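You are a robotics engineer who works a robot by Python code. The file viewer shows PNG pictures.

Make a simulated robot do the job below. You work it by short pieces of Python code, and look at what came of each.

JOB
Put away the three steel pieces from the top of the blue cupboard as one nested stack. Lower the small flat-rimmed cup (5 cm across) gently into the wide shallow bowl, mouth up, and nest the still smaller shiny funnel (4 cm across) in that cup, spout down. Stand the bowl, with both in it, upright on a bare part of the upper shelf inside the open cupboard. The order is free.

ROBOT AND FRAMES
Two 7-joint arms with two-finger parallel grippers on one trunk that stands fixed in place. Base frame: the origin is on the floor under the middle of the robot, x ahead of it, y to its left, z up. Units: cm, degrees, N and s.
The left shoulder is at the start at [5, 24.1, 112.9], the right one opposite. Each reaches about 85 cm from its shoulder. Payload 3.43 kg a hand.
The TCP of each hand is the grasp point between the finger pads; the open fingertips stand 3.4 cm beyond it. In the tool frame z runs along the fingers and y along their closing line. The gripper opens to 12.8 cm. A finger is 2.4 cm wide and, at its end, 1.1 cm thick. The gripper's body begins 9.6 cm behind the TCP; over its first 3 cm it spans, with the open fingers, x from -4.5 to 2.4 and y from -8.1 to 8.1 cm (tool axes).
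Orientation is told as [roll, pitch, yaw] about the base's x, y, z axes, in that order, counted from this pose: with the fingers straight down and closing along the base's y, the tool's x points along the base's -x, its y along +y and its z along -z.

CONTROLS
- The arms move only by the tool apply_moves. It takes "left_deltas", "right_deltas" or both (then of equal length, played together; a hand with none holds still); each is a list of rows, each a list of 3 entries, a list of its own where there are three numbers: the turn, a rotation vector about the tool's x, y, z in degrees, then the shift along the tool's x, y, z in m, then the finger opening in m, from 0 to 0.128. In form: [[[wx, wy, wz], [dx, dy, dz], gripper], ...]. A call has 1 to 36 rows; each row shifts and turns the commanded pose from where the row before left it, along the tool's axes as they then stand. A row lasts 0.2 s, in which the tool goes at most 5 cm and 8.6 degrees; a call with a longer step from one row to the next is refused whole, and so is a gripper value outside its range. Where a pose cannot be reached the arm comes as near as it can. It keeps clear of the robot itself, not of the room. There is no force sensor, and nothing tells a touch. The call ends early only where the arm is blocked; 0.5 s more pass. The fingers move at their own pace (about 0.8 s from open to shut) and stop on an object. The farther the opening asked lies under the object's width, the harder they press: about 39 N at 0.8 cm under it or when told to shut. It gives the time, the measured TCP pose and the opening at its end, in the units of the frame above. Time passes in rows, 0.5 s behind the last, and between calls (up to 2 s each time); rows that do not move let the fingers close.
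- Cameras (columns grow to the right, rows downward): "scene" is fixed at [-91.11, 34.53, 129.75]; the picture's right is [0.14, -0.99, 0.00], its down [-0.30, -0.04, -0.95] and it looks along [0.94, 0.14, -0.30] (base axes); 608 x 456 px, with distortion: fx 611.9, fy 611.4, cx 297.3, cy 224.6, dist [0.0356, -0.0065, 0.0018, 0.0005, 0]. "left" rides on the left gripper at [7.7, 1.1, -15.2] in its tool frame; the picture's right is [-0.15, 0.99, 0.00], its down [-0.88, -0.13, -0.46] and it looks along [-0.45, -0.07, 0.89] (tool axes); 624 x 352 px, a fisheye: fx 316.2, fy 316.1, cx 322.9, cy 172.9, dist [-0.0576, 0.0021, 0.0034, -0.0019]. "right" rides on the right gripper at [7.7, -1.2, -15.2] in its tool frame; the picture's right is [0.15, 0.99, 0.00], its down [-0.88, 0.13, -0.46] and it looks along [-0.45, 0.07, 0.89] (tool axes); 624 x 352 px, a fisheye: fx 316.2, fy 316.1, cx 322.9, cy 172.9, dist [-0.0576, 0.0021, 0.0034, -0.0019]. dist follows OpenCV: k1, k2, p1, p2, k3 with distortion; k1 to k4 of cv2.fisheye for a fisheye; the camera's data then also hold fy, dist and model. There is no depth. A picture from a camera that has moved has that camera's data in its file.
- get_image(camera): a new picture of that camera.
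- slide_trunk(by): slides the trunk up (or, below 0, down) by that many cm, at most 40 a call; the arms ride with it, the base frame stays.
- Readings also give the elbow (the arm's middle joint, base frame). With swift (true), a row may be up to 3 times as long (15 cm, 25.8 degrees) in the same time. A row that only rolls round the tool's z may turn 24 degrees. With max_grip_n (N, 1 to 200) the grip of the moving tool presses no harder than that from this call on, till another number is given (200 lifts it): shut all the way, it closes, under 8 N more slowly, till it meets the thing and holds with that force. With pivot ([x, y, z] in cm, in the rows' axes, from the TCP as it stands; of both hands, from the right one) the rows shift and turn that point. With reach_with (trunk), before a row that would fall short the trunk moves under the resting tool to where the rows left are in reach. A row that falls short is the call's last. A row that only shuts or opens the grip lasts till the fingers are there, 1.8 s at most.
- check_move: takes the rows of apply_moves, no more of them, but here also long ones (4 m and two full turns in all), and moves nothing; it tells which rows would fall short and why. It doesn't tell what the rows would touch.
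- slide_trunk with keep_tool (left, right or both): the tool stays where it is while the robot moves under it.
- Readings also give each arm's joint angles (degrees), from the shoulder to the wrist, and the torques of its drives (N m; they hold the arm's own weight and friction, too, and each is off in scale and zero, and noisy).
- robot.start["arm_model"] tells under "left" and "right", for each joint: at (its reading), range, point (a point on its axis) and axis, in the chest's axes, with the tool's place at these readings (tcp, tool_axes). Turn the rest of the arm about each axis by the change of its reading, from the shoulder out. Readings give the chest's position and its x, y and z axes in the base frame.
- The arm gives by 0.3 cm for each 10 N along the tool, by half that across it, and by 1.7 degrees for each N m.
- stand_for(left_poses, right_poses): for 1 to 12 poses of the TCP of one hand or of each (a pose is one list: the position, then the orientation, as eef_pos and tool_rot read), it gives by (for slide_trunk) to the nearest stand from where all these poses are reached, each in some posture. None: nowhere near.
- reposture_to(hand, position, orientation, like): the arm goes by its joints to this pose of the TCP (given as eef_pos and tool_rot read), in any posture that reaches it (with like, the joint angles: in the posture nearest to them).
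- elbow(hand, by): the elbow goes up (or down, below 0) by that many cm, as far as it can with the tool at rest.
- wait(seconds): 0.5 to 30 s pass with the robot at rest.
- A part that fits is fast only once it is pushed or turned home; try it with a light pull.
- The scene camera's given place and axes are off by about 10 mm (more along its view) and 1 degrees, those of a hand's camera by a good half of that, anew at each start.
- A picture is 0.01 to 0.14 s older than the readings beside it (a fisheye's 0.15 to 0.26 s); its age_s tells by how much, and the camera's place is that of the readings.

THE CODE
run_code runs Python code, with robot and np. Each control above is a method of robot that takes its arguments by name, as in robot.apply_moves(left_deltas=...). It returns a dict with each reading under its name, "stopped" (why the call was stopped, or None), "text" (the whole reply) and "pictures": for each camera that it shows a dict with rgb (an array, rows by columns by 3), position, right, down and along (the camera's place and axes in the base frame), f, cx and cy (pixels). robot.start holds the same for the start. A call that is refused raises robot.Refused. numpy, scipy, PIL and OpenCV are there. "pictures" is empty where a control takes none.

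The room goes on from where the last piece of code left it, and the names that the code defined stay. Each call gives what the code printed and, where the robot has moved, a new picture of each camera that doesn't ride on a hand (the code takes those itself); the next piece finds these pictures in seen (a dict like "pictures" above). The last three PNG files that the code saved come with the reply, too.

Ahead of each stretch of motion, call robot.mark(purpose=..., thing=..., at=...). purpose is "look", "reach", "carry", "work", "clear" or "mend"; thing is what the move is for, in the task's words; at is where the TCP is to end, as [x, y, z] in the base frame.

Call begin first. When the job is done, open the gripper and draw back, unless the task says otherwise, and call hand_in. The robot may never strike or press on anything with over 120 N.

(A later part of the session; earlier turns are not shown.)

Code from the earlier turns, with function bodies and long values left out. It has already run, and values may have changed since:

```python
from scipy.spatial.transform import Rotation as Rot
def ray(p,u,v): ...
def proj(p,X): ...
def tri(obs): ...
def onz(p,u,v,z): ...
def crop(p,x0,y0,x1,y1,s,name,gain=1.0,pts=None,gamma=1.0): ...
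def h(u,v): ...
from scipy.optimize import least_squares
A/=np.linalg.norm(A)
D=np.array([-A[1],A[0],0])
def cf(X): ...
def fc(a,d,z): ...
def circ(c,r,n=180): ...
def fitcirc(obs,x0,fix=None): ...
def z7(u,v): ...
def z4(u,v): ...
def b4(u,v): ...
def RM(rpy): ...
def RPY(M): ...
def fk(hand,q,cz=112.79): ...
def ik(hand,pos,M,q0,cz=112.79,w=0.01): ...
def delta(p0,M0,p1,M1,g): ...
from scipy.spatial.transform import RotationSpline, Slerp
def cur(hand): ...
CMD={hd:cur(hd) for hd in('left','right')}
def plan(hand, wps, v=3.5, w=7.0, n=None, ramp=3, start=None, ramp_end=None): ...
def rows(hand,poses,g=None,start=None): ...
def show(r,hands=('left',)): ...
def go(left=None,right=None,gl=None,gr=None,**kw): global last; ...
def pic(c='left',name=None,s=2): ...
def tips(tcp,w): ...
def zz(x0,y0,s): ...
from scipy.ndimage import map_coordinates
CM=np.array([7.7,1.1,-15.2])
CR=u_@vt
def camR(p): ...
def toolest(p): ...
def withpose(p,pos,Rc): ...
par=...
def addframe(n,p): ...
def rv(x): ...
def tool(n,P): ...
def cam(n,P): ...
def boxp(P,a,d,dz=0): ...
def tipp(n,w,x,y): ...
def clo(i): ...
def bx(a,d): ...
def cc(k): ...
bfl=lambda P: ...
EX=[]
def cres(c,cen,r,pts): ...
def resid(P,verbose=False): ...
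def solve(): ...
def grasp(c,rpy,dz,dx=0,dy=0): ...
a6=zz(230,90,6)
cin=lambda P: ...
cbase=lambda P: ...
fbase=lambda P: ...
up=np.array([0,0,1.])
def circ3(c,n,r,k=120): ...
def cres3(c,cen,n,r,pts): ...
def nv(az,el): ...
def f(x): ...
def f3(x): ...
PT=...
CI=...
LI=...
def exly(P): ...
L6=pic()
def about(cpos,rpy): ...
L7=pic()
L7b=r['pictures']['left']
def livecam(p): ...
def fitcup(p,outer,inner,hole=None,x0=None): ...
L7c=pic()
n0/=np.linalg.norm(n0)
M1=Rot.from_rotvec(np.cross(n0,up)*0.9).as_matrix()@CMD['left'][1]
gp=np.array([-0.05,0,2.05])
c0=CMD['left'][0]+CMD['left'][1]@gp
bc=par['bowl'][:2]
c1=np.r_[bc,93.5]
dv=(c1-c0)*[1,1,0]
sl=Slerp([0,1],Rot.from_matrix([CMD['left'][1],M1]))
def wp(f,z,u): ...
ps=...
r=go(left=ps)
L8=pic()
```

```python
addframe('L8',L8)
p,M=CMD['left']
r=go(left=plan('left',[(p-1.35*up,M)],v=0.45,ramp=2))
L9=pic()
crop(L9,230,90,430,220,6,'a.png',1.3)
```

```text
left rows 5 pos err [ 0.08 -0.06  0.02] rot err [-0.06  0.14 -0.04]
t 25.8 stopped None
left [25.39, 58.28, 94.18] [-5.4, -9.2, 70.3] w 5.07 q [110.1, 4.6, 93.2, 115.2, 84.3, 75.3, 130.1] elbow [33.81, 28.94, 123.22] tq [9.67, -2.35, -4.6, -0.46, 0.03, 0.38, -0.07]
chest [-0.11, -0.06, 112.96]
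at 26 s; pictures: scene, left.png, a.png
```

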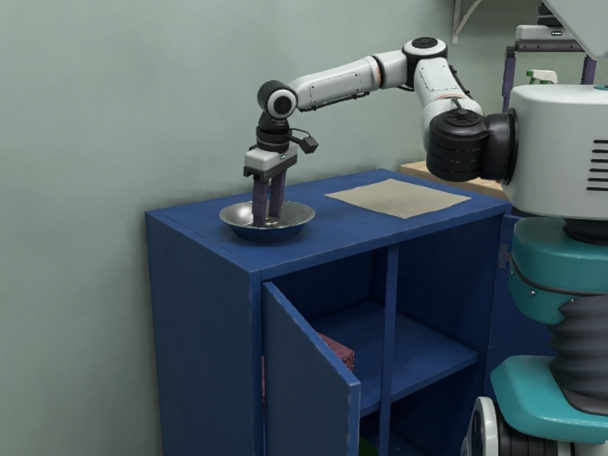

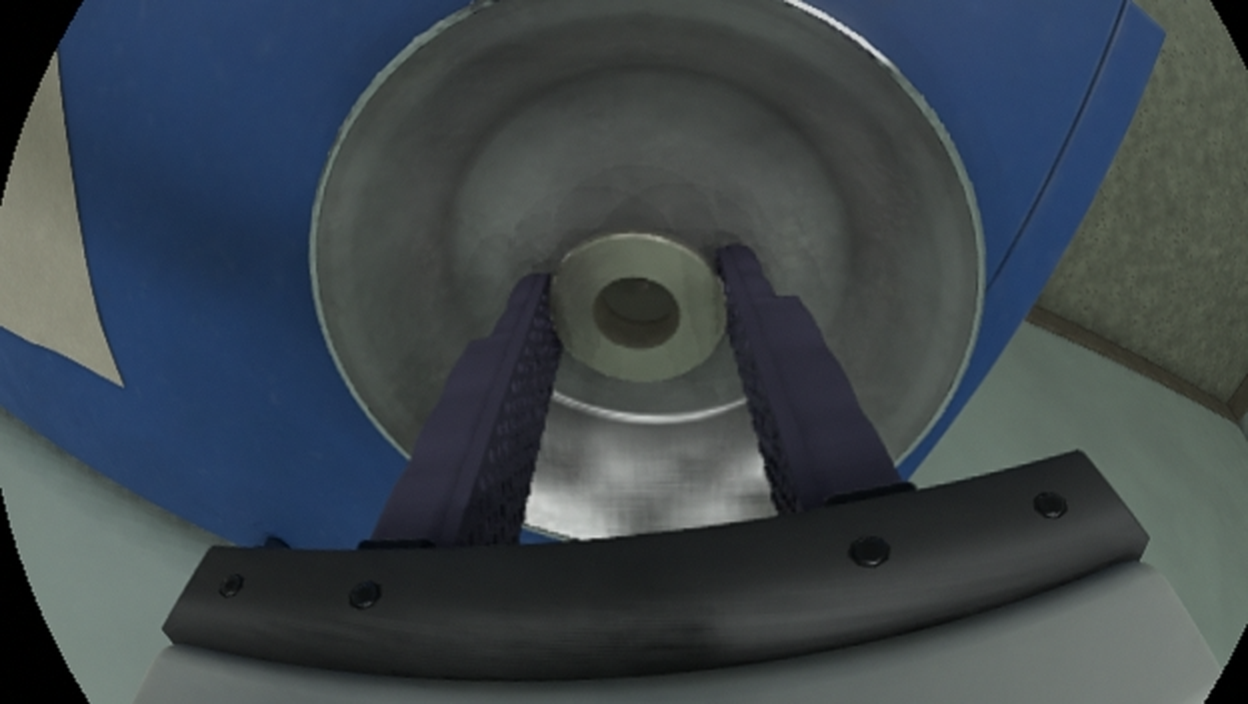

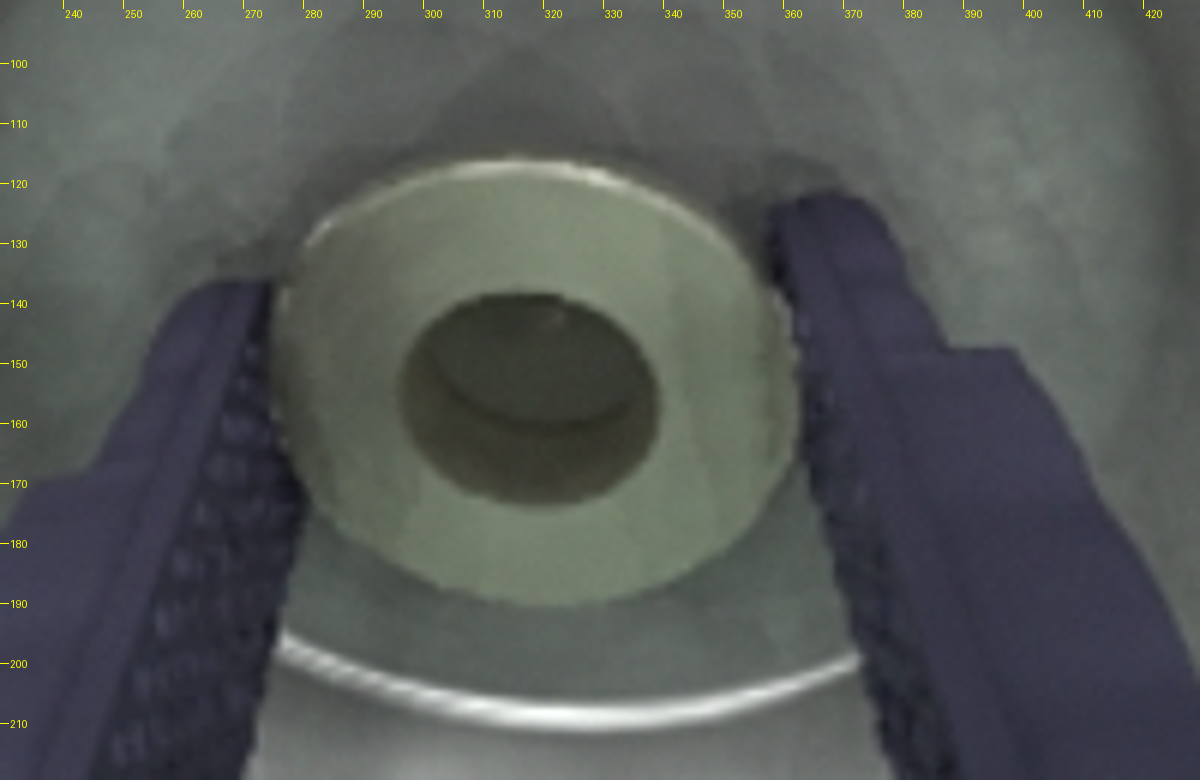

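```python
p,M=CMD['left']
robot.mark(purpose='clear',thing='small flat-rimmed cup',at=[float(x) for x in p+6*up])
r=go(left=[CMD['left']],gl=0.066)
L10=pic(name='b.png')
fun=cc('fun')(par)[0]
OF=[0,-20,45.2]
pre=grasp(fun,OF,2.4+5)
ps=plan('left',[(p+np.array([0.3,0,4.5]),M),(p+np.array([7,1.2,7.5]),[-3,-12,63]),(pre+np.array([-6,-1.5,2.2]),[0,-19,48]),(pre,OF)],v=3.5)
print(robot.check_move(left_deltas=rows('left',ps))['text'])
robot.mark(purpose='reach',thing='shiny funnel',at=[float(x) for x in grasp(fun,OF,2.4)])
r=go(left=ps,gl=0.062)
L11=pic()
crop(L11,250,80,400,180,8,'a.png',1.5)
```

```text
left rows 1 pos err [0.01 0.02 0.23] rot err [0.14 0.38 0.2 ]
t 26.5 stopped None
left [25.32, 58.36, 94.39] [-5.1, -9.3, 70.5] w 6.64 q [110.0, 4.4, 93.1, 115.2, 84.2, 75.2, 130.2] elbow [33.59, 28.31, 123.44] tq [9.04, -1.98, -4.76, -0.88, 0.14, 0.19, -0.08]
chest [-0.1, -0.08, 112.95]
every row is in reach
left rows 13 pos err [ 0.11  0.01 -0.18] rot err [-0.14  0.14  0.  ]
t 29.8 stopped None
left [54.98, 63.51, 99.09] [0.0, -19.8, 45.2] w 6.36 q [102.2, 10.6, 92.6, 53.2, 84.0, 74.6, 160.6] elbow [34.52, 31.51, 119.48] tq [15.46, -0.84, -5.56, -1.06, 0.0, -0.21, -0.11]
chest [-0.09, -0.05, 112.96]
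at 30 s; pictures: scene, b.png, left.png, a.png
```

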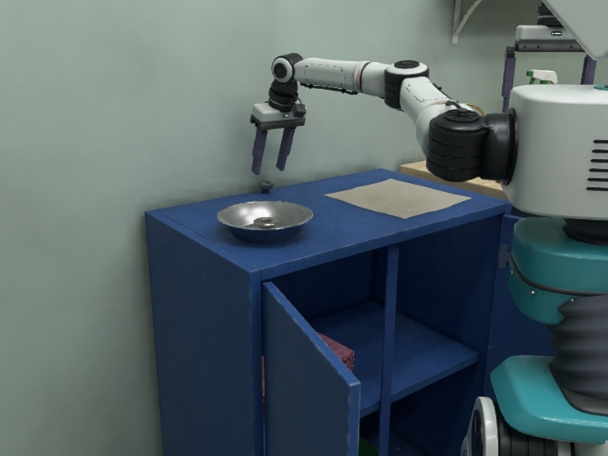

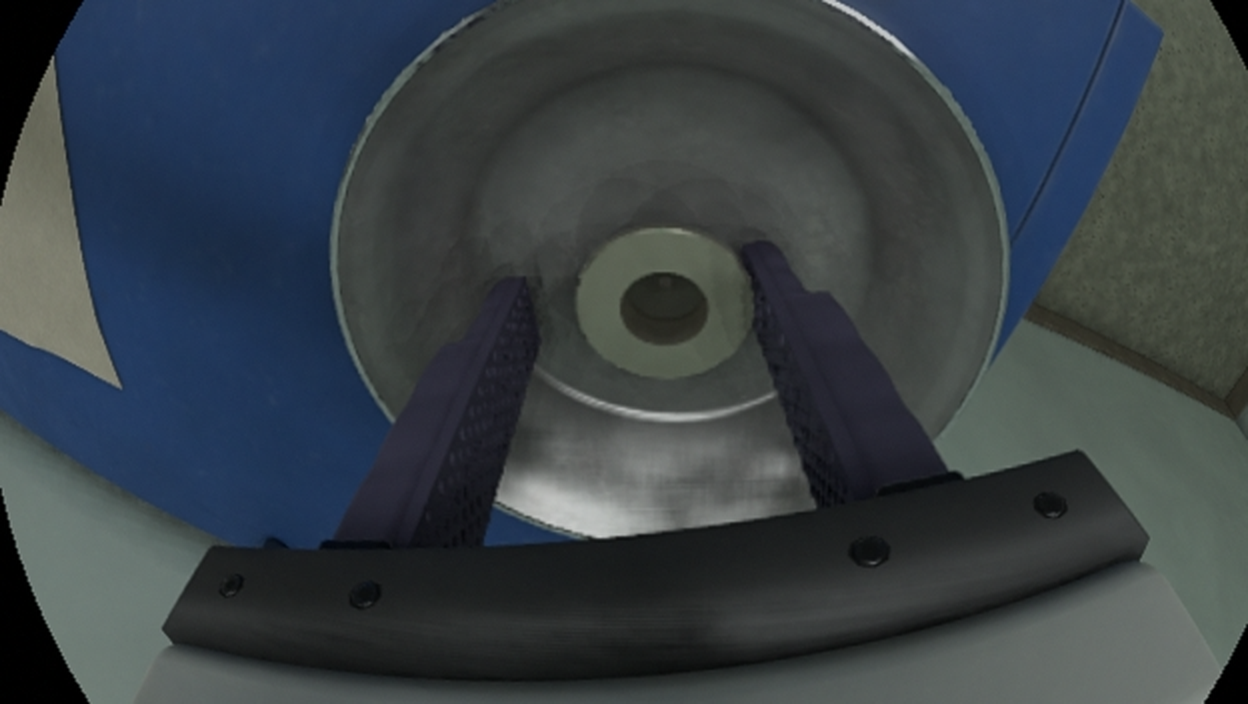

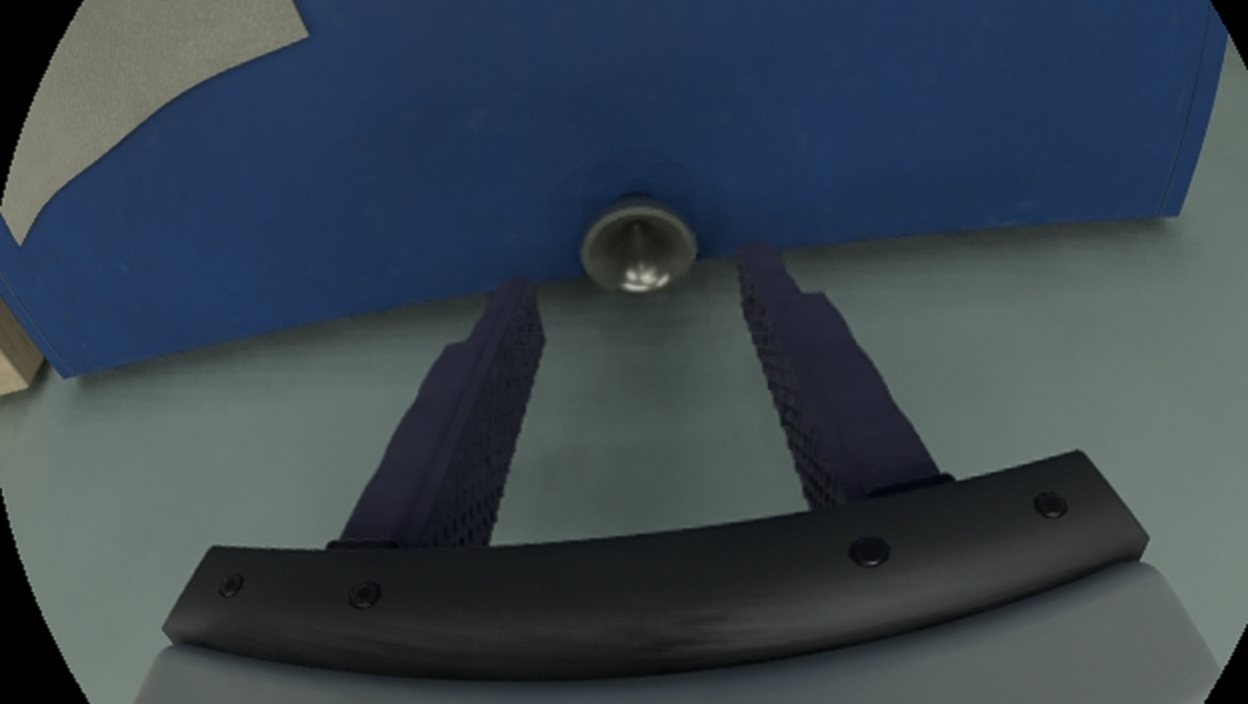

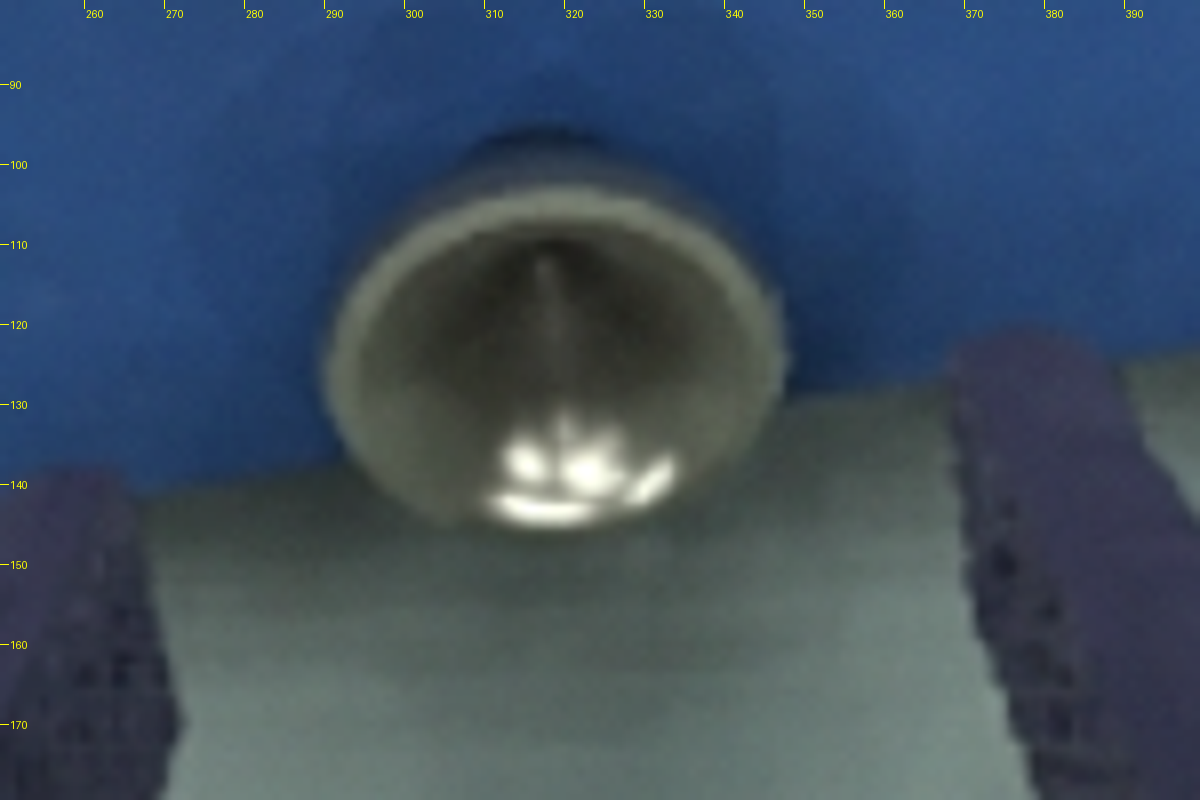

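```python
addframe('L11',L11);addframe('L10',L10);addframe('L6',L6);addframe('L7',L7c)
a8=zz(250,80,8)
par['bowl2']=np.array([25.2,59.0]);par['cup2']=np.array([25.2,59.0,92.3])
bowl2=lambda P:(np.r_[P['bowl2'],P['box'][5]+P['bowl'][2]],P['bowl'][3])
def edgepts(p,cen,r,ts,half=3,sign=None):
    # sub-pixel edge of a circle near its projection
    out=[];img=p['rgb'].astype(float);q=proj(p,circ(cen,r,360));c0=proj(p,cen)[0]
    for i in ts:
        m=q[i%360];t=q[(i+1)%360]-q[(i-1)%360];n=np.array([t[1],-t[0]]);n/=np.linalg.norm(n)
        if n@(m-c0)<0:n=-n
        s=np.arange(-half,half+.01,.25);xy=m+np.outer(s,n)
        if xy.min()<1 or xy[:,0].max()>img.shape[1]-2 or xy[:,1].max()>img.shape[0]-2:continue
        v=np.array([map_coordinates(img[...,k],[xy[:,1],xy[:,0]],order=1) for k in range(3)])
        b=(v[2]-v[0])/(v.sum(0)+20)
        if b[-1]-b[0]<0.12:continue
        # blue outside, grey inside: mix fraction from red channel-free chroma
        ch=v[2]-v[0];mid=(ch[:3].mean()+ch[-3:].mean())/2;j=np.argmax(ch>mid)
        if j==0:continue
        out.append(m+n*(s[j-1]+.25*(mid-ch[j-1])/(ch[j]-ch[j-1])))
    return out
PT+=[('L11',bx(0,1),h(1179,216),.7),('L11',bx(1,1),h(64,378),.7),('L11',clo(0),h(310,36),.7),('L11',clo(3),h(20,247),.8),
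 ('L8',bx(0,0),h(1145,24),.7),('L8',clo(0),h(133,375),.7),('L10',bx(0,0),h(1163,33),.7),('L10',clo(0),h(122,389),.7),('L7',bx(0,1),h(768,511),1.2)]
CI+=[('L11',cc('fun'),[a8(322,375),a8(790,350),a8(560,185),a8(555,530),a8(400,245),a8(725,245),a8(385,490),a8(730,465)],.5),('L11',fbase,[a8(545,125),a8(480,145),a8(600,140)],.7),
 ('L6',cc('fun'),[h(112,403),h(187,417),h(160,424),h(140,401)],.8),('L7',cc('fun'),[h(121,390),h(140,374),h(189,425),h(175,438)],.8)]
for n in('L8','L7','L6'):
    e=edgepts(cam(n,par),*cc('bowl')(par),range(0,360,15),4);print(n,len(e));CI.append((n,cc('bowl'),e,1.0))
CI+=[('L10',bowl2,[h(330,265),h(1009,250),h(400,70),h(930,70),h(385,420),h(945,425),h(500,508)],1.0),
 ('L10',lambda P:(P['cup2'],P['cup'][3]),[h(575,300),h(665,225),h(665,378),h(600,355),h(735,350)],.7),('L10',lambda P:(P['cup2'],P['cin'][0]),[h(620,308),h(708,308),h(664,271),h(664,345)],.5)]
LI+=[('L11',bx(0,1),bx(1,1),[a8(200,487),a8(900,385),h(300,323),h(1000,225)],.7)]
solve()
fun=cc('fun')(par)[0];t,M=tool('L11',par);print(fun,M.T@(fun-t),t)
crop(seen['scene'],235,165,295,205,16,'a.png',1.4)
crop(L6,45,165,105,220,14,'b.png',2.0)
```

```text
L8 13
L7 2
L6 5
pt L1 [260. 172.] [1.3  0.43]
pt L1 [381. 121.] [-1.42 -0.65]
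pt L1 [384. 153.] [-1.02  2.41]
pt S [261. 107.] [-1.88 -0.2 ]
pt L5 [377. 122.] [-1.32 -0.6 ]
ci R [584. 114.] [ 1.   -0.2  -0.11 -0.37  0.37]
ci L1 [126.  -0.] [-0.44 -1.6   0.76  1.98 -0.94 -0.79]
ci L1 [190.  -0.] [0.2  1.13 0.85]
ci L4 [159. 115.] [ 0.16 -0.2   1.2  -0.58  0.08  0.83  0.85  0.31 -0.83 -0.35]
ci L11 [290. 126.] [ 0.53  1.01 -0.14 -1.48 -0.9  -0.51  0.16 -0.6 ]
ci L7 [ 60. 195.] [ 0.52  1.15  0.24 -0.14]
ci L10 [165. 132.] [-0.67  0.86 -0.14  0.12  1.86 -1.59  0.14]
ci L10 [287. 150.] [-0.38  1.29 -0.18  0.12 -0.32]
li L1 [-0.5  -1.6   1.12]
li L [ 2.51  1.23 -0.24]
mt [-0.28  0.15  0.22] +- [0.04 0.04 0.06]
mr [-0.52  0.07  0.15] +- [0.07 0.08 0.08]
St [-0.38  0.41  1.04] +- [0.32 0.3  0.26]
Sr [-0.34  0.71  0.28] +- [0.11 0.11 0.13]
Rt [-0.42 -0.01  0.2 ] +- [0.34 0.27 0.29]
Rr [ 0.72  0.52 -0.16] +- [0.31 0.34 0.21]
box [  4.61  57.53 -44.96  74.81  44.91  89.79] +- [0.07 0.07 0.09 0.22 0.09 0.07]
bowl [25.54 58.55  4.31  9.73] +- [0.05 0.05 0.05 0.03]
bfl [0.42 6.49] +- [0.1  0.04]
cup [40.16 81.88  2.09  2.61] +- [0.08 0.08 0.09 0.01]
fun [56.58 65.15  2.58  2.1 ] +- [0.07 0.06 0.05 0.02]
cl [56.31 50.38 39.14 30.46 59.17 13.58 76.48 33.68] +- [0.09 0.07 0.12 0.11 0.24 0.16 0.2  0.15]
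cin [1.28] +- [0.01]
cb [1.66] +- [0.07]
fb [1.05] +- [0.04]
ly [ 34.34  71.53  92.32 249.    26.92] +- [0.06 0.08 0.07 1.07 0.89]
hd [1.7] +- [0.18]
bowl2 [24.73 58.7 ] +- [0.07 0.07]
cup2 [24.86 58.8  92.46] +- [0.08 0.1  0.16]
[56.58 65.15 92.37] [0.14 0.04 7.1 ] [55.01 63.51 99.1 ]
at 30 s; pictures: a.png, b.png
```

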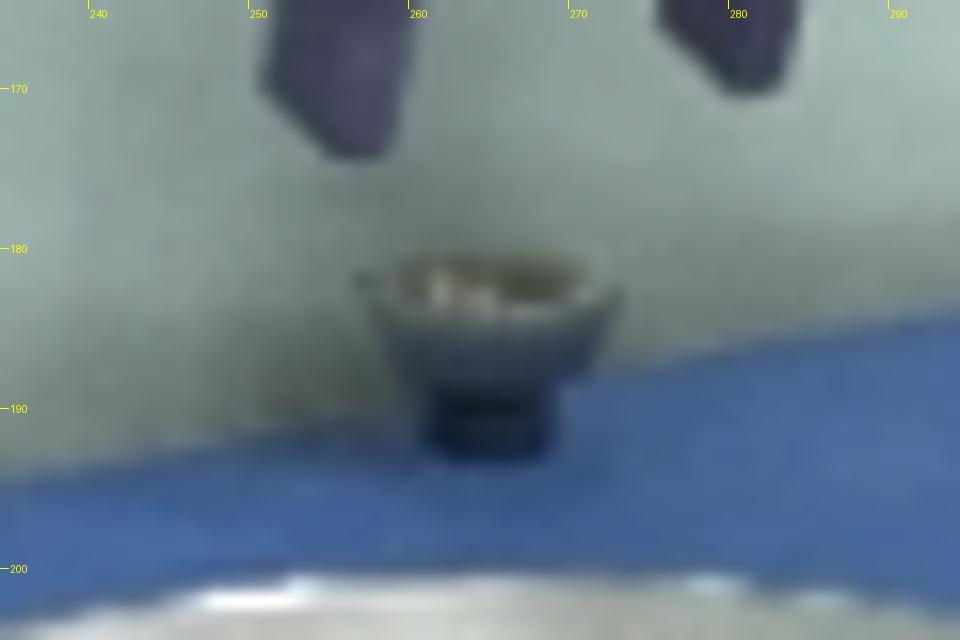

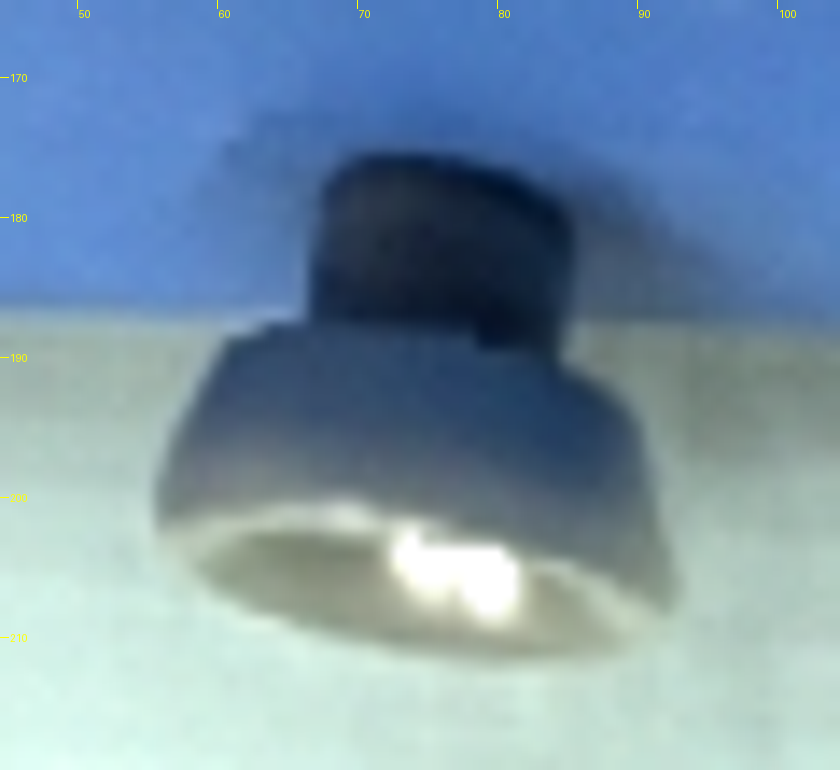

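```python
g=grasp(fun,OF,2.45,0.05)+np.array([-0.08,-0.03,0.1])
r=go(left=plan('left',[(g,OF)],v=1.5,ramp=2),gl=0.054)
L12=pic(name='b.png')
t,M=toolest(L12);off=M.T@(fun-t);print(off)
if abs(off[0])<.3 and abs(off[1])<.25 and 2.15<off[2]<2.65:
    r=go(left=[CMD['left']],gl=0.0,max_grip_n=4)
L13=pic()
crop(L13,250,100,400,200,8,'a.png',1.5)
```

```text
left rows 5 pos err [ 0.05  0.01 -0.12] rot err [-0.2  -0.06 -0.07]
t 31.0 stopped None
left [55.99, 64.57, 94.67] [-0.2, -19.9, 45.2] w 5.43 q [97.6, 13.5, 95.0, 48.9, 86.3, 70.7, 162.0] elbow [34.68, 33.58, 116.85] tq [16.38, -1.19, -5.08, -0.36, 0.21, -0.32, -0.18]
chest [-0.09, -0.05, 112.96]
[0.02 0.01 2.45]
left rows 1 pos err [ 0.1   0.05 -0.06] rot err [-0.2 -0.2 -0. ]
t 33.0 stopped None
left [56.04, 64.61, 94.73] [-0.3, -20.0, 45.3] w 4.12 q [97.6, 13.6, 95.0, 48.8, 86.3, 70.7, 162.1] elbow [34.39, 33.38, 116.83] tq [16.14, -1.47, -4.87, -0.52, 0.13, -0.26, -0.15]
chest [-0.09, -0.05, 112.96]
at 33 s; pictures: scene, b.png, left.png, a.png
```

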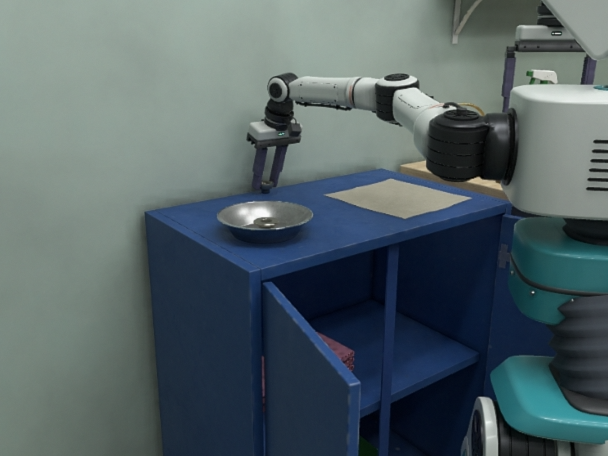

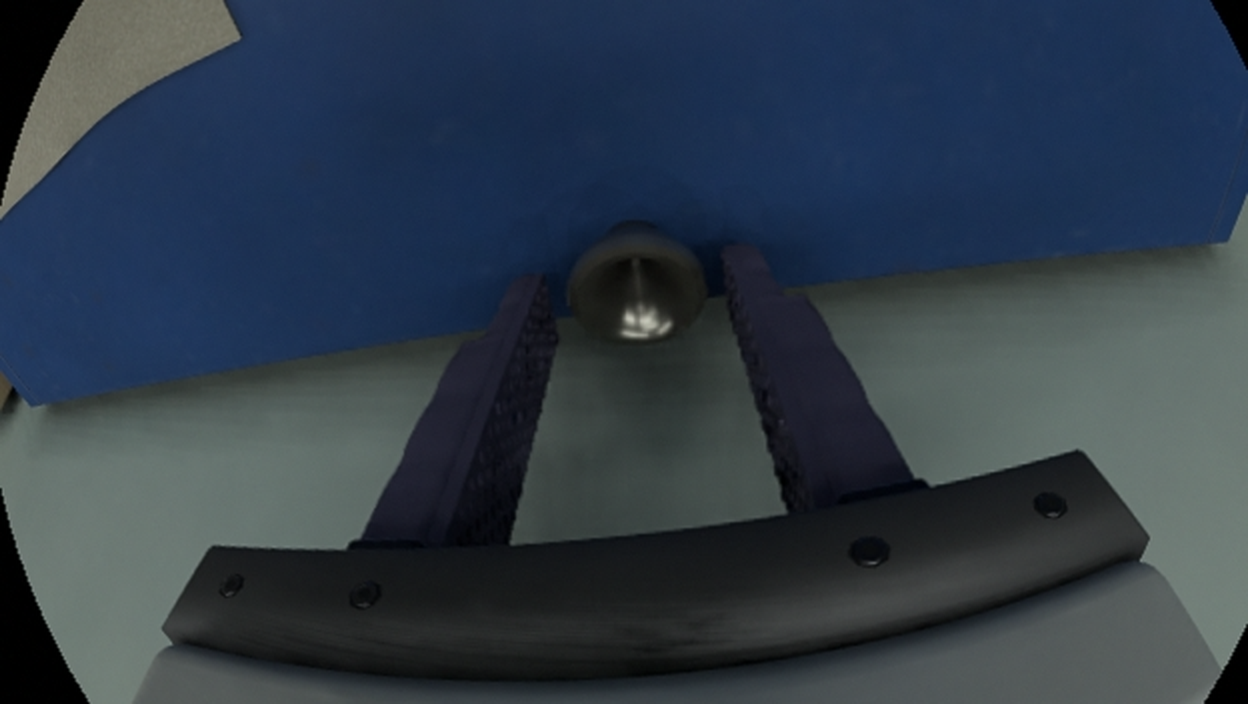

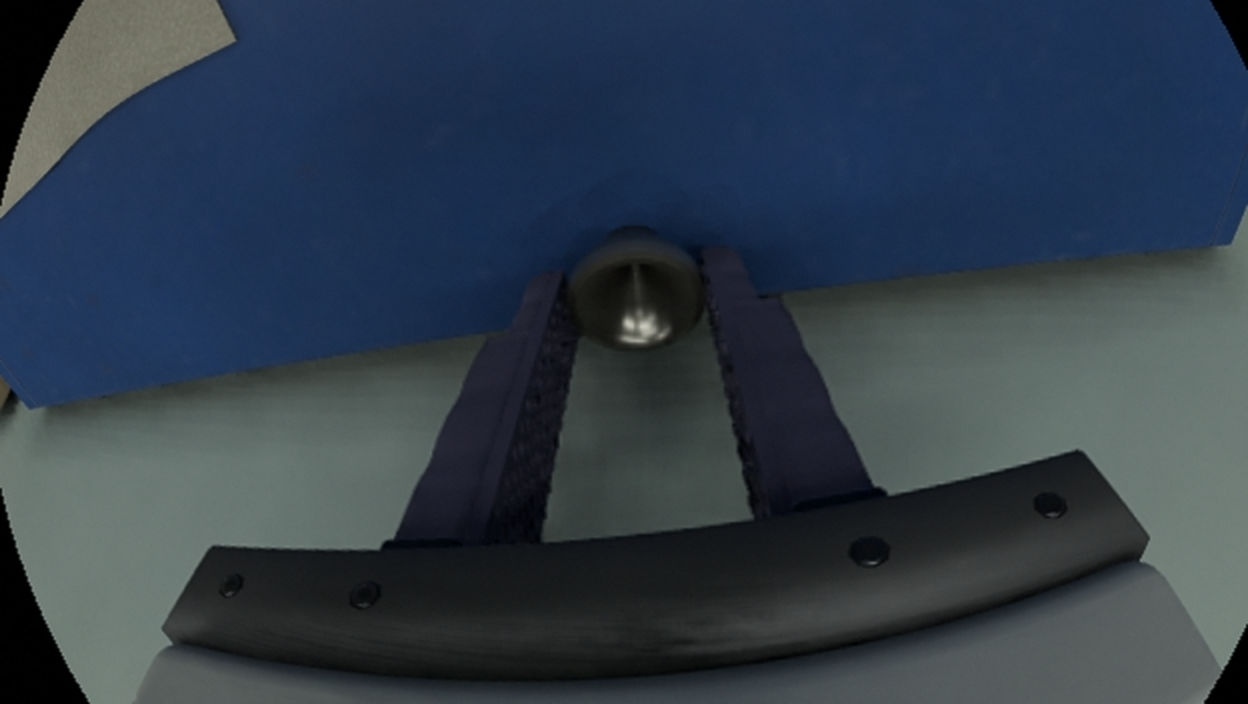

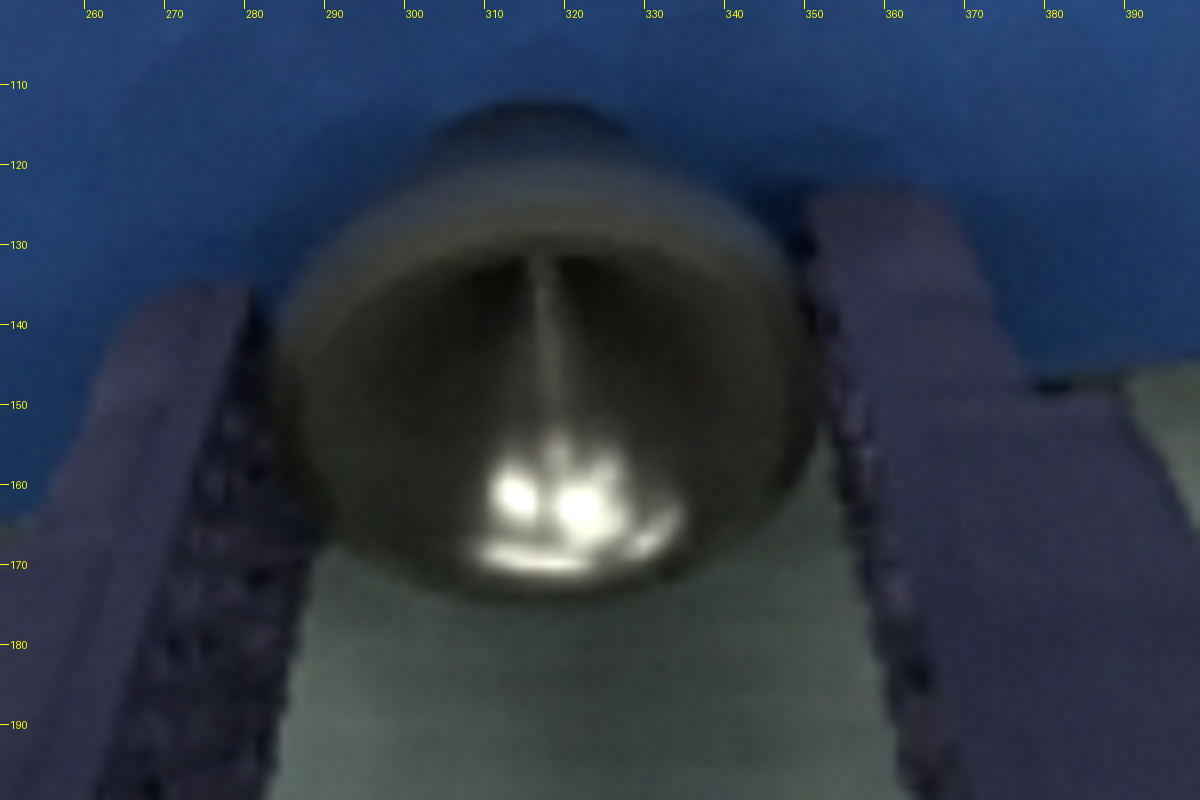

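```python
g0,M=CMD['left'];g0=g0.copy()
cup2=par['cup2'].copy()
dv=np.r_[cup2[:2]-fun[:2],0]-np.array([0.1,0.1,0])
ps=plan('left',[(g0+0.02*dv+1.2*up-0.4*D,M),(g0+0.2*dv+2.8*up-1.5*D,M),(g0+0.55*dv+5.6*up-1.0*D,M),(g0+0.85*dv+5.9*up-0.2*D,M),(g0+dv+5.3*up,M)],v=1.9,ramp=5,ramp_end=4)
print(robot.check_move(left_deltas=rows('left',ps))['text'])
robot.mark(purpose='carry',thing='shiny funnel',at=[float(x) for x in g0+dv+1.4*up])
r=go(left=ps)
L14=pic()
crop(L14,250,60,400,200,7,'a.png',1.5)
```

```text
every row is in reach
left rows 23 pos err [0.13 0.01 0.05] rot err [-0.07  0.07 -0.  ]
t 37.9 stopped None
left [24.25, 58.12, 100.14] [0.0, -19.9, 45.2] w 4.09 q [117.4, 0.3, 85.7, 122.5, 84.4, 74.9, 99.3] elbow [32.35, 26.55, 127.18] tq [9.13, -2.45, -5.65, -2.33, 0.37, -0.01, -0.1]
chest [-0.06, -0.03, 112.78]
at 38 s; pictures: scene, left.png, a.png
```

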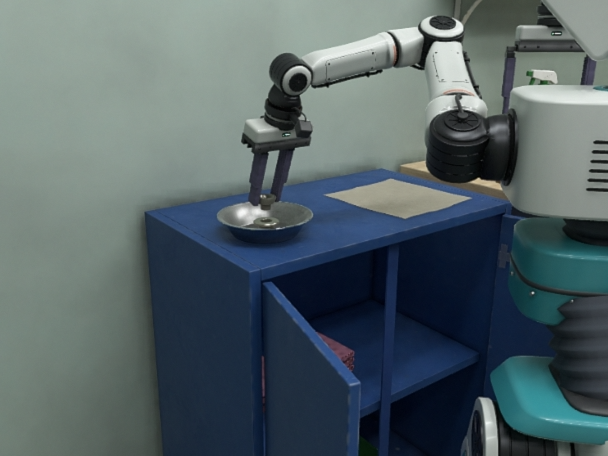

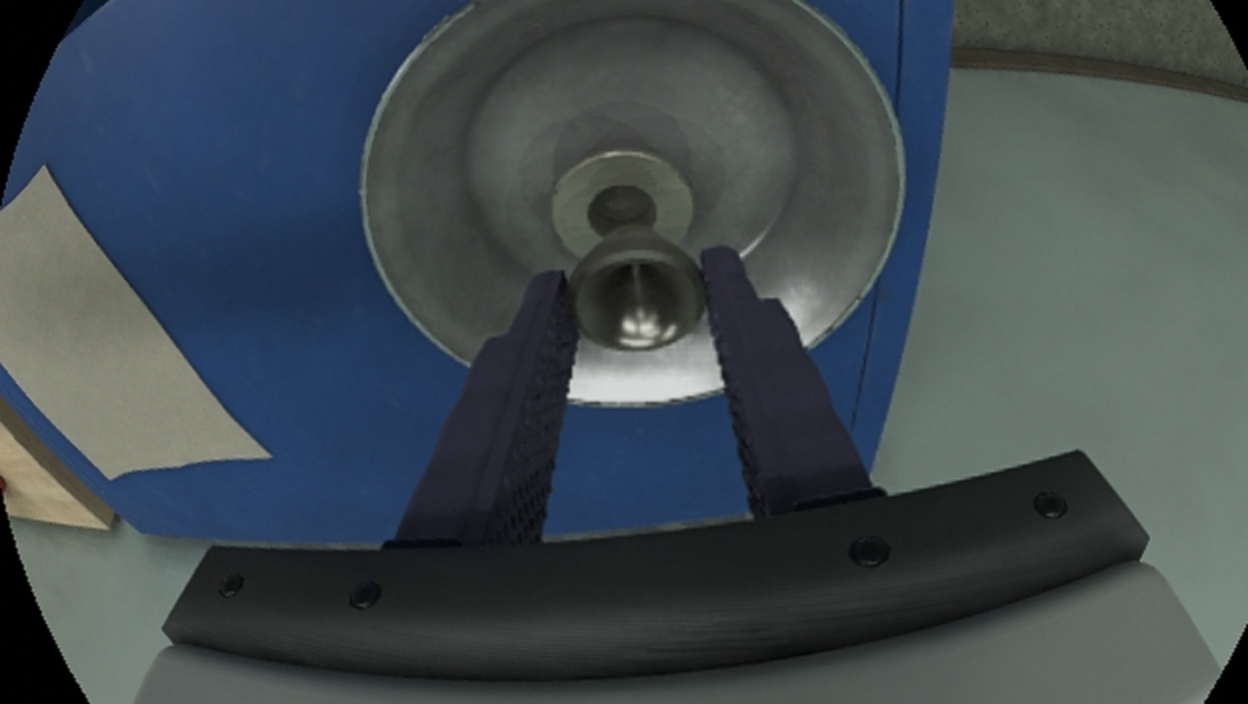

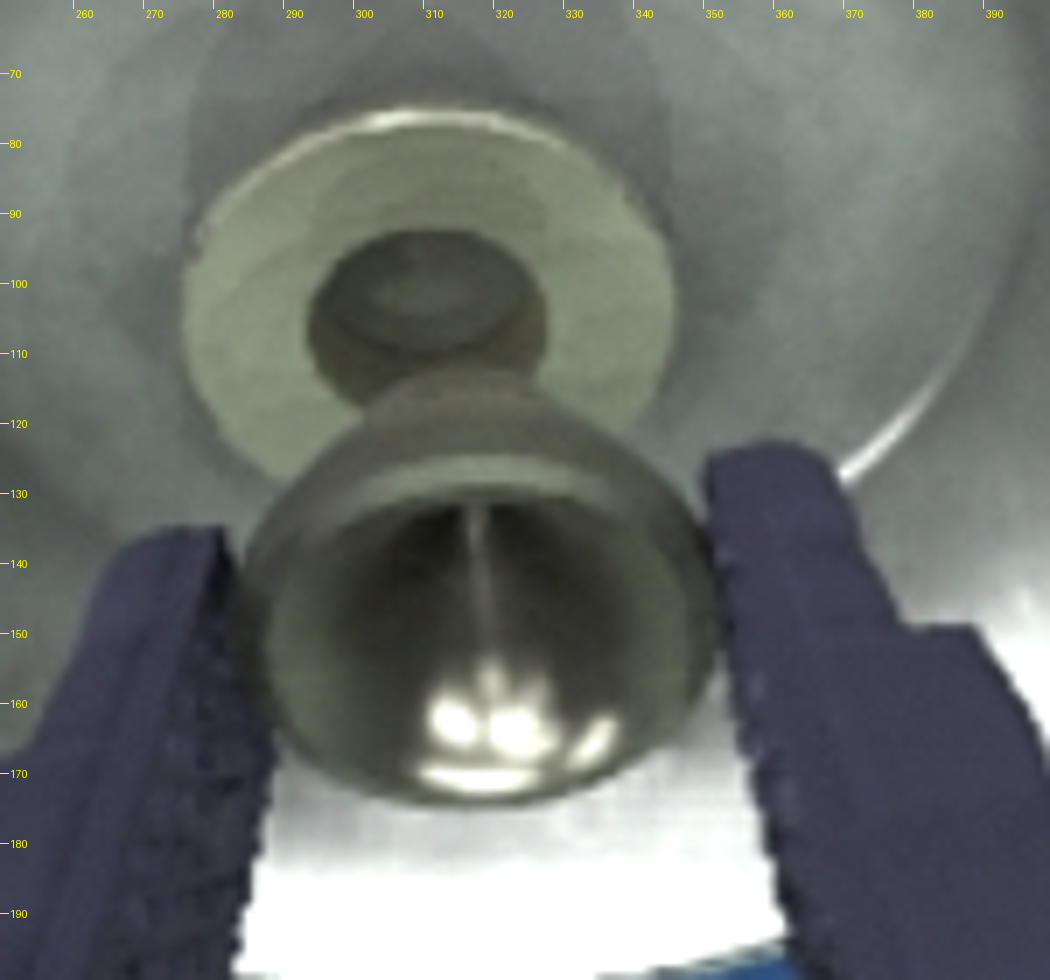

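```python
S14=seen['scene']
crop(S14,240,185,295,235,18,'a.png',1.4)
addframe('L14',L14);addframe('L13',L13)
a7=zz(250,60,7)
par['cup3']=par['cup2'].copy()
par['bowl3']=par['bowl2'].copy()
bowl3=lambda P:(np.r_[P['bowl3'],P['box'][5]+P['bowl'][2]],P['bowl'][3])
e=edgepts(cam('L14',par),*bowl3(par),range(0,360,12),5);print(len(e))
CI+=[('L14',bowl3,e,1.0),('L14',lambda P:(P['cup3'],P['cup'][3]),[a7(181,320),a7(677,300),a7(430,109),a7(240,183),a7(620,178),a7(230,438),a7(640,412)],.5),
 ('L14',lambda P:(P['cup3'],P['cin'][0]),[a7(306,328),a7(549,320),a7(428,229),a7(340,393),a7(340,262),a7(515,258)],.4)]
PT+=[('L14',clo(0),h(273,458),.7),('L14',clo(1),h(46,164),.7),('L14',clo(3),h(111,480),.8),('L14',bx(1,1),h(140,533),1),('L13',clo(0),h(238,41),.7),('L13',bx(0,1),h(1231,243),.8),('L13',bx(1,1),h(28,409),.8)]
EX.append(lambda P:(P['cup3'][2]-P['cup2'][2])/0.02)
solve()
c14=cam('L14',par);t,M=tool('L14',par)
def ffun(x):
    n=np.array([x[3],x[4],1]);n/=np.linalg.norm(n)
    return np.r_[cres3(c14,x[:3],n,2.10,[a7(240,630),a7(722,615),a7(480,452),a7(480,810),a7(320,756),a7(650,745),a7(320,505),a7(640,492)]),
       cres3(c14,x[:3]-2.58*n,n,1.05,[a7(470,366),a7(385,393),a7(545,392)]),((M.T@(x[:3]-t))[2]-2.4)/0.3]
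s=least_squares(ffun,np.r_[t+M@[0,0,2.45],0,0]);n=np.r_[s.x[3:],1];n/=np.linalg.norm(n)
print(s.x,np.round(s.fun,1),'in tool',M.T@(s.x[:3]-t));sp=s.x[:3]-2.58*n;print('spout',sp,'cup',par['cup3'],'diff',par['cup3']-sp,(par['cup3']-sp)@A,(par['cup3']-sp)@D)
```

```text
21
pt L1 [260. 172.] [1.24 0.45]
pt L1 [381. 121.] [-1.41 -0.68]
pt L1 [384. 153.] [-1.    2.41]
pt S [261. 107.] [-1.87 -0.19]
pt L5 [377. 122.] [-1.32 -0.63]
ci L1 [126.  -0.] [-0.48 -1.64  0.72  1.95 -0.96 -0.83]
ci L1 [190.  -0.] [0.2  1.13 0.85]
ci L4 [159. 115.] [ 0.17 -0.23  1.2  -0.61  0.03  0.79  0.79  0.26 -0.91 -0.44]
ci L11 [290. 126.] [ 0.57  0.97 -0.13 -1.52 -0.87 -0.53  0.16 -0.65]
ci L7 [ 60. 195.] [ 0.48  1.09  0.28 -0.1 ]
ci L10 [165. 132.] [-0.77  0.71 -0.16  0.06  1.68 -1.82 -0.09]
ci L10 [287. 150.] [-0.32  1.32 -0.14  0.18 -0.25]
li L1 [-0.52 -1.63  1.12]
li L [ 2.52  1.23 -0.25]
mt [-0.3   0.16  0.23] +- [0.04 0.04 0.06]
mr [-0.51  0.11  0.16] +- [0.07 0.08 0.07]
St [-0.36  0.46  1.05] +- [0.31 0.29 0.26]
Sr [-0.34  0.72  0.26] +- [0.11 0.11 0.13]
Rt [-0.5   0.01  0.22] +- [0.34 0.26 0.29]
Rr [ 0.7   0.52 -0.2 ] +- [0.31 0.35 0.2 ]
box [  4.61  57.54 -44.98  74.79  44.87  89.81] +- [0.07 0.06 0.08 0.2  0.09 0.06]
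bowl [25.53 58.55  4.31  9.73] +- [0.05 0.04 0.05 0.03]
bfl [0.41 6.49] +- [0.1  0.04]
cup [40.14 81.86  2.09  2.61] +- [0.08 0.08 0.09 0.01]
fun [56.55 65.14  2.57  2.1 ] +- [0.07 0.06 0.05 0.02]
cl [56.27 50.38 39.05 30.45 59.1  13.57 76.4  33.69] +- [0.07 0.06 0.1  0.1  0.22 0.16 0.18 0.14]
cin [1.27] +- [0.01]
cb [1.66] +- [0.07]
fb [1.06] +- [0.04]
ly [ 34.33  71.52  92.34 248.92  26.98] +- [0.06 0.08 0.07 1.08 0.89]
hd [1.7] +- [0.18]
bowl2 [24.73 58.71] +- [0.07 0.07]
cup2 [24.86 58.81 92.45] +- [0.07 0.09 0.13]
cup3 [25.21 58.65 92.45] +- [0.09 0.08 0.13]
bowl3 [24.63 58.75] +- [0.07 0.07]
[24.83 58.77 97.61  0.01  0.02] [-0.2 -0.2  0.1  0.9 -1.2 -0.3 -0.1 -0.3 -0.1  0.3 -0.4  0.8] in tool [0.04 0.01 2.63]
spout [24.8  58.71 95.03] cup [25.21 58.65 92.45] diff [ 0.41 -0.06 -2.58] 0.33284032645583456 0.243072522582714
at 38 s; pictures: a.png
```

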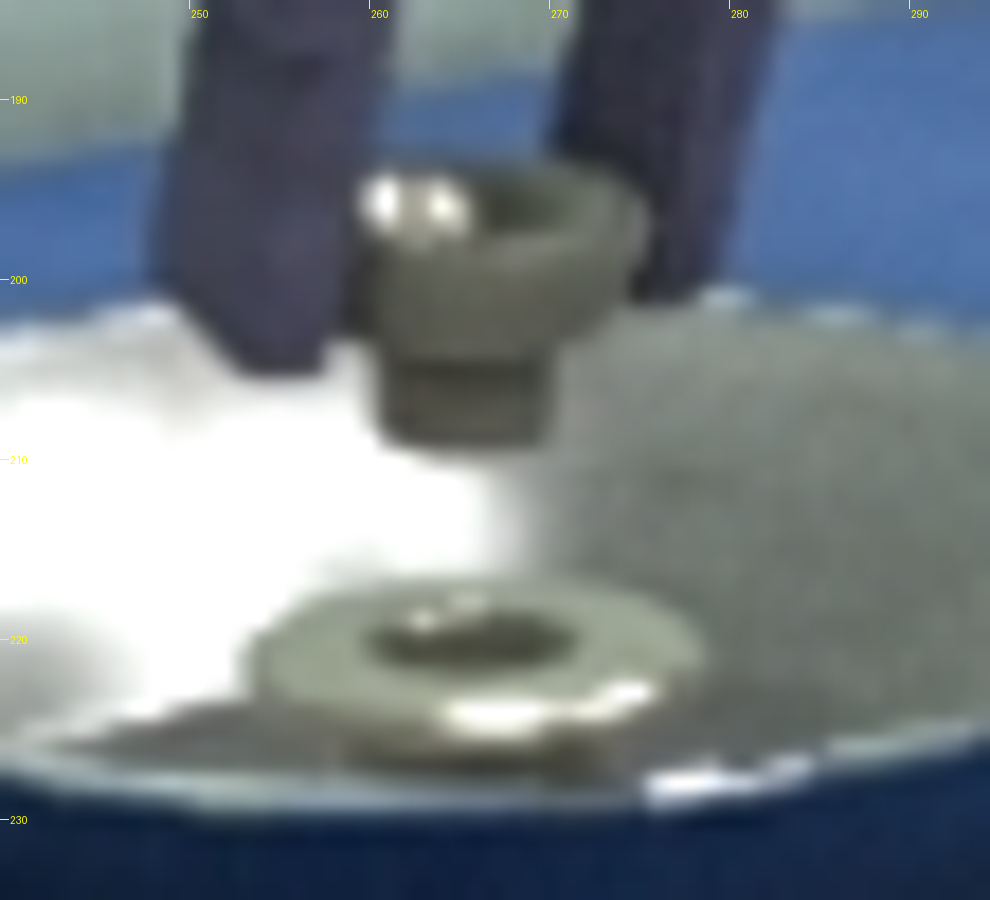

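```python
p,M=CMD['left']
r=go(left=plan('left',[(p+np.array([0.48,0.01,-2.1]),M)],v=0.8,ramp=2))
L15=pic();S15=pic('scene')
crop(L15,250,70,400,200,7,'a.png',1.5)
crop(S15,240,185,295,235,18,'b.png',1.4)
```

```text
left rows 5 pos err [-0.    0.04 -0.09] rot err [-0.21  0.21 -0.1 ]
t 39.3 stopped None
left [24.6, 58.16, 97.9] [0.0, -19.7, 45.1] w 4.09 q [115.5, 0.8, 89.0, 123.3, 88.1, 73.1, 98.1] elbow [32.87, 26.55, 126.36] tq [9.49, -1.97, -5.57, -2.34, 0.44, -0.07, -0.16]
chest [-0.06, -0.02, 112.78]
at 39 s; pictures: scene, scene.png, a.png, b.png
```

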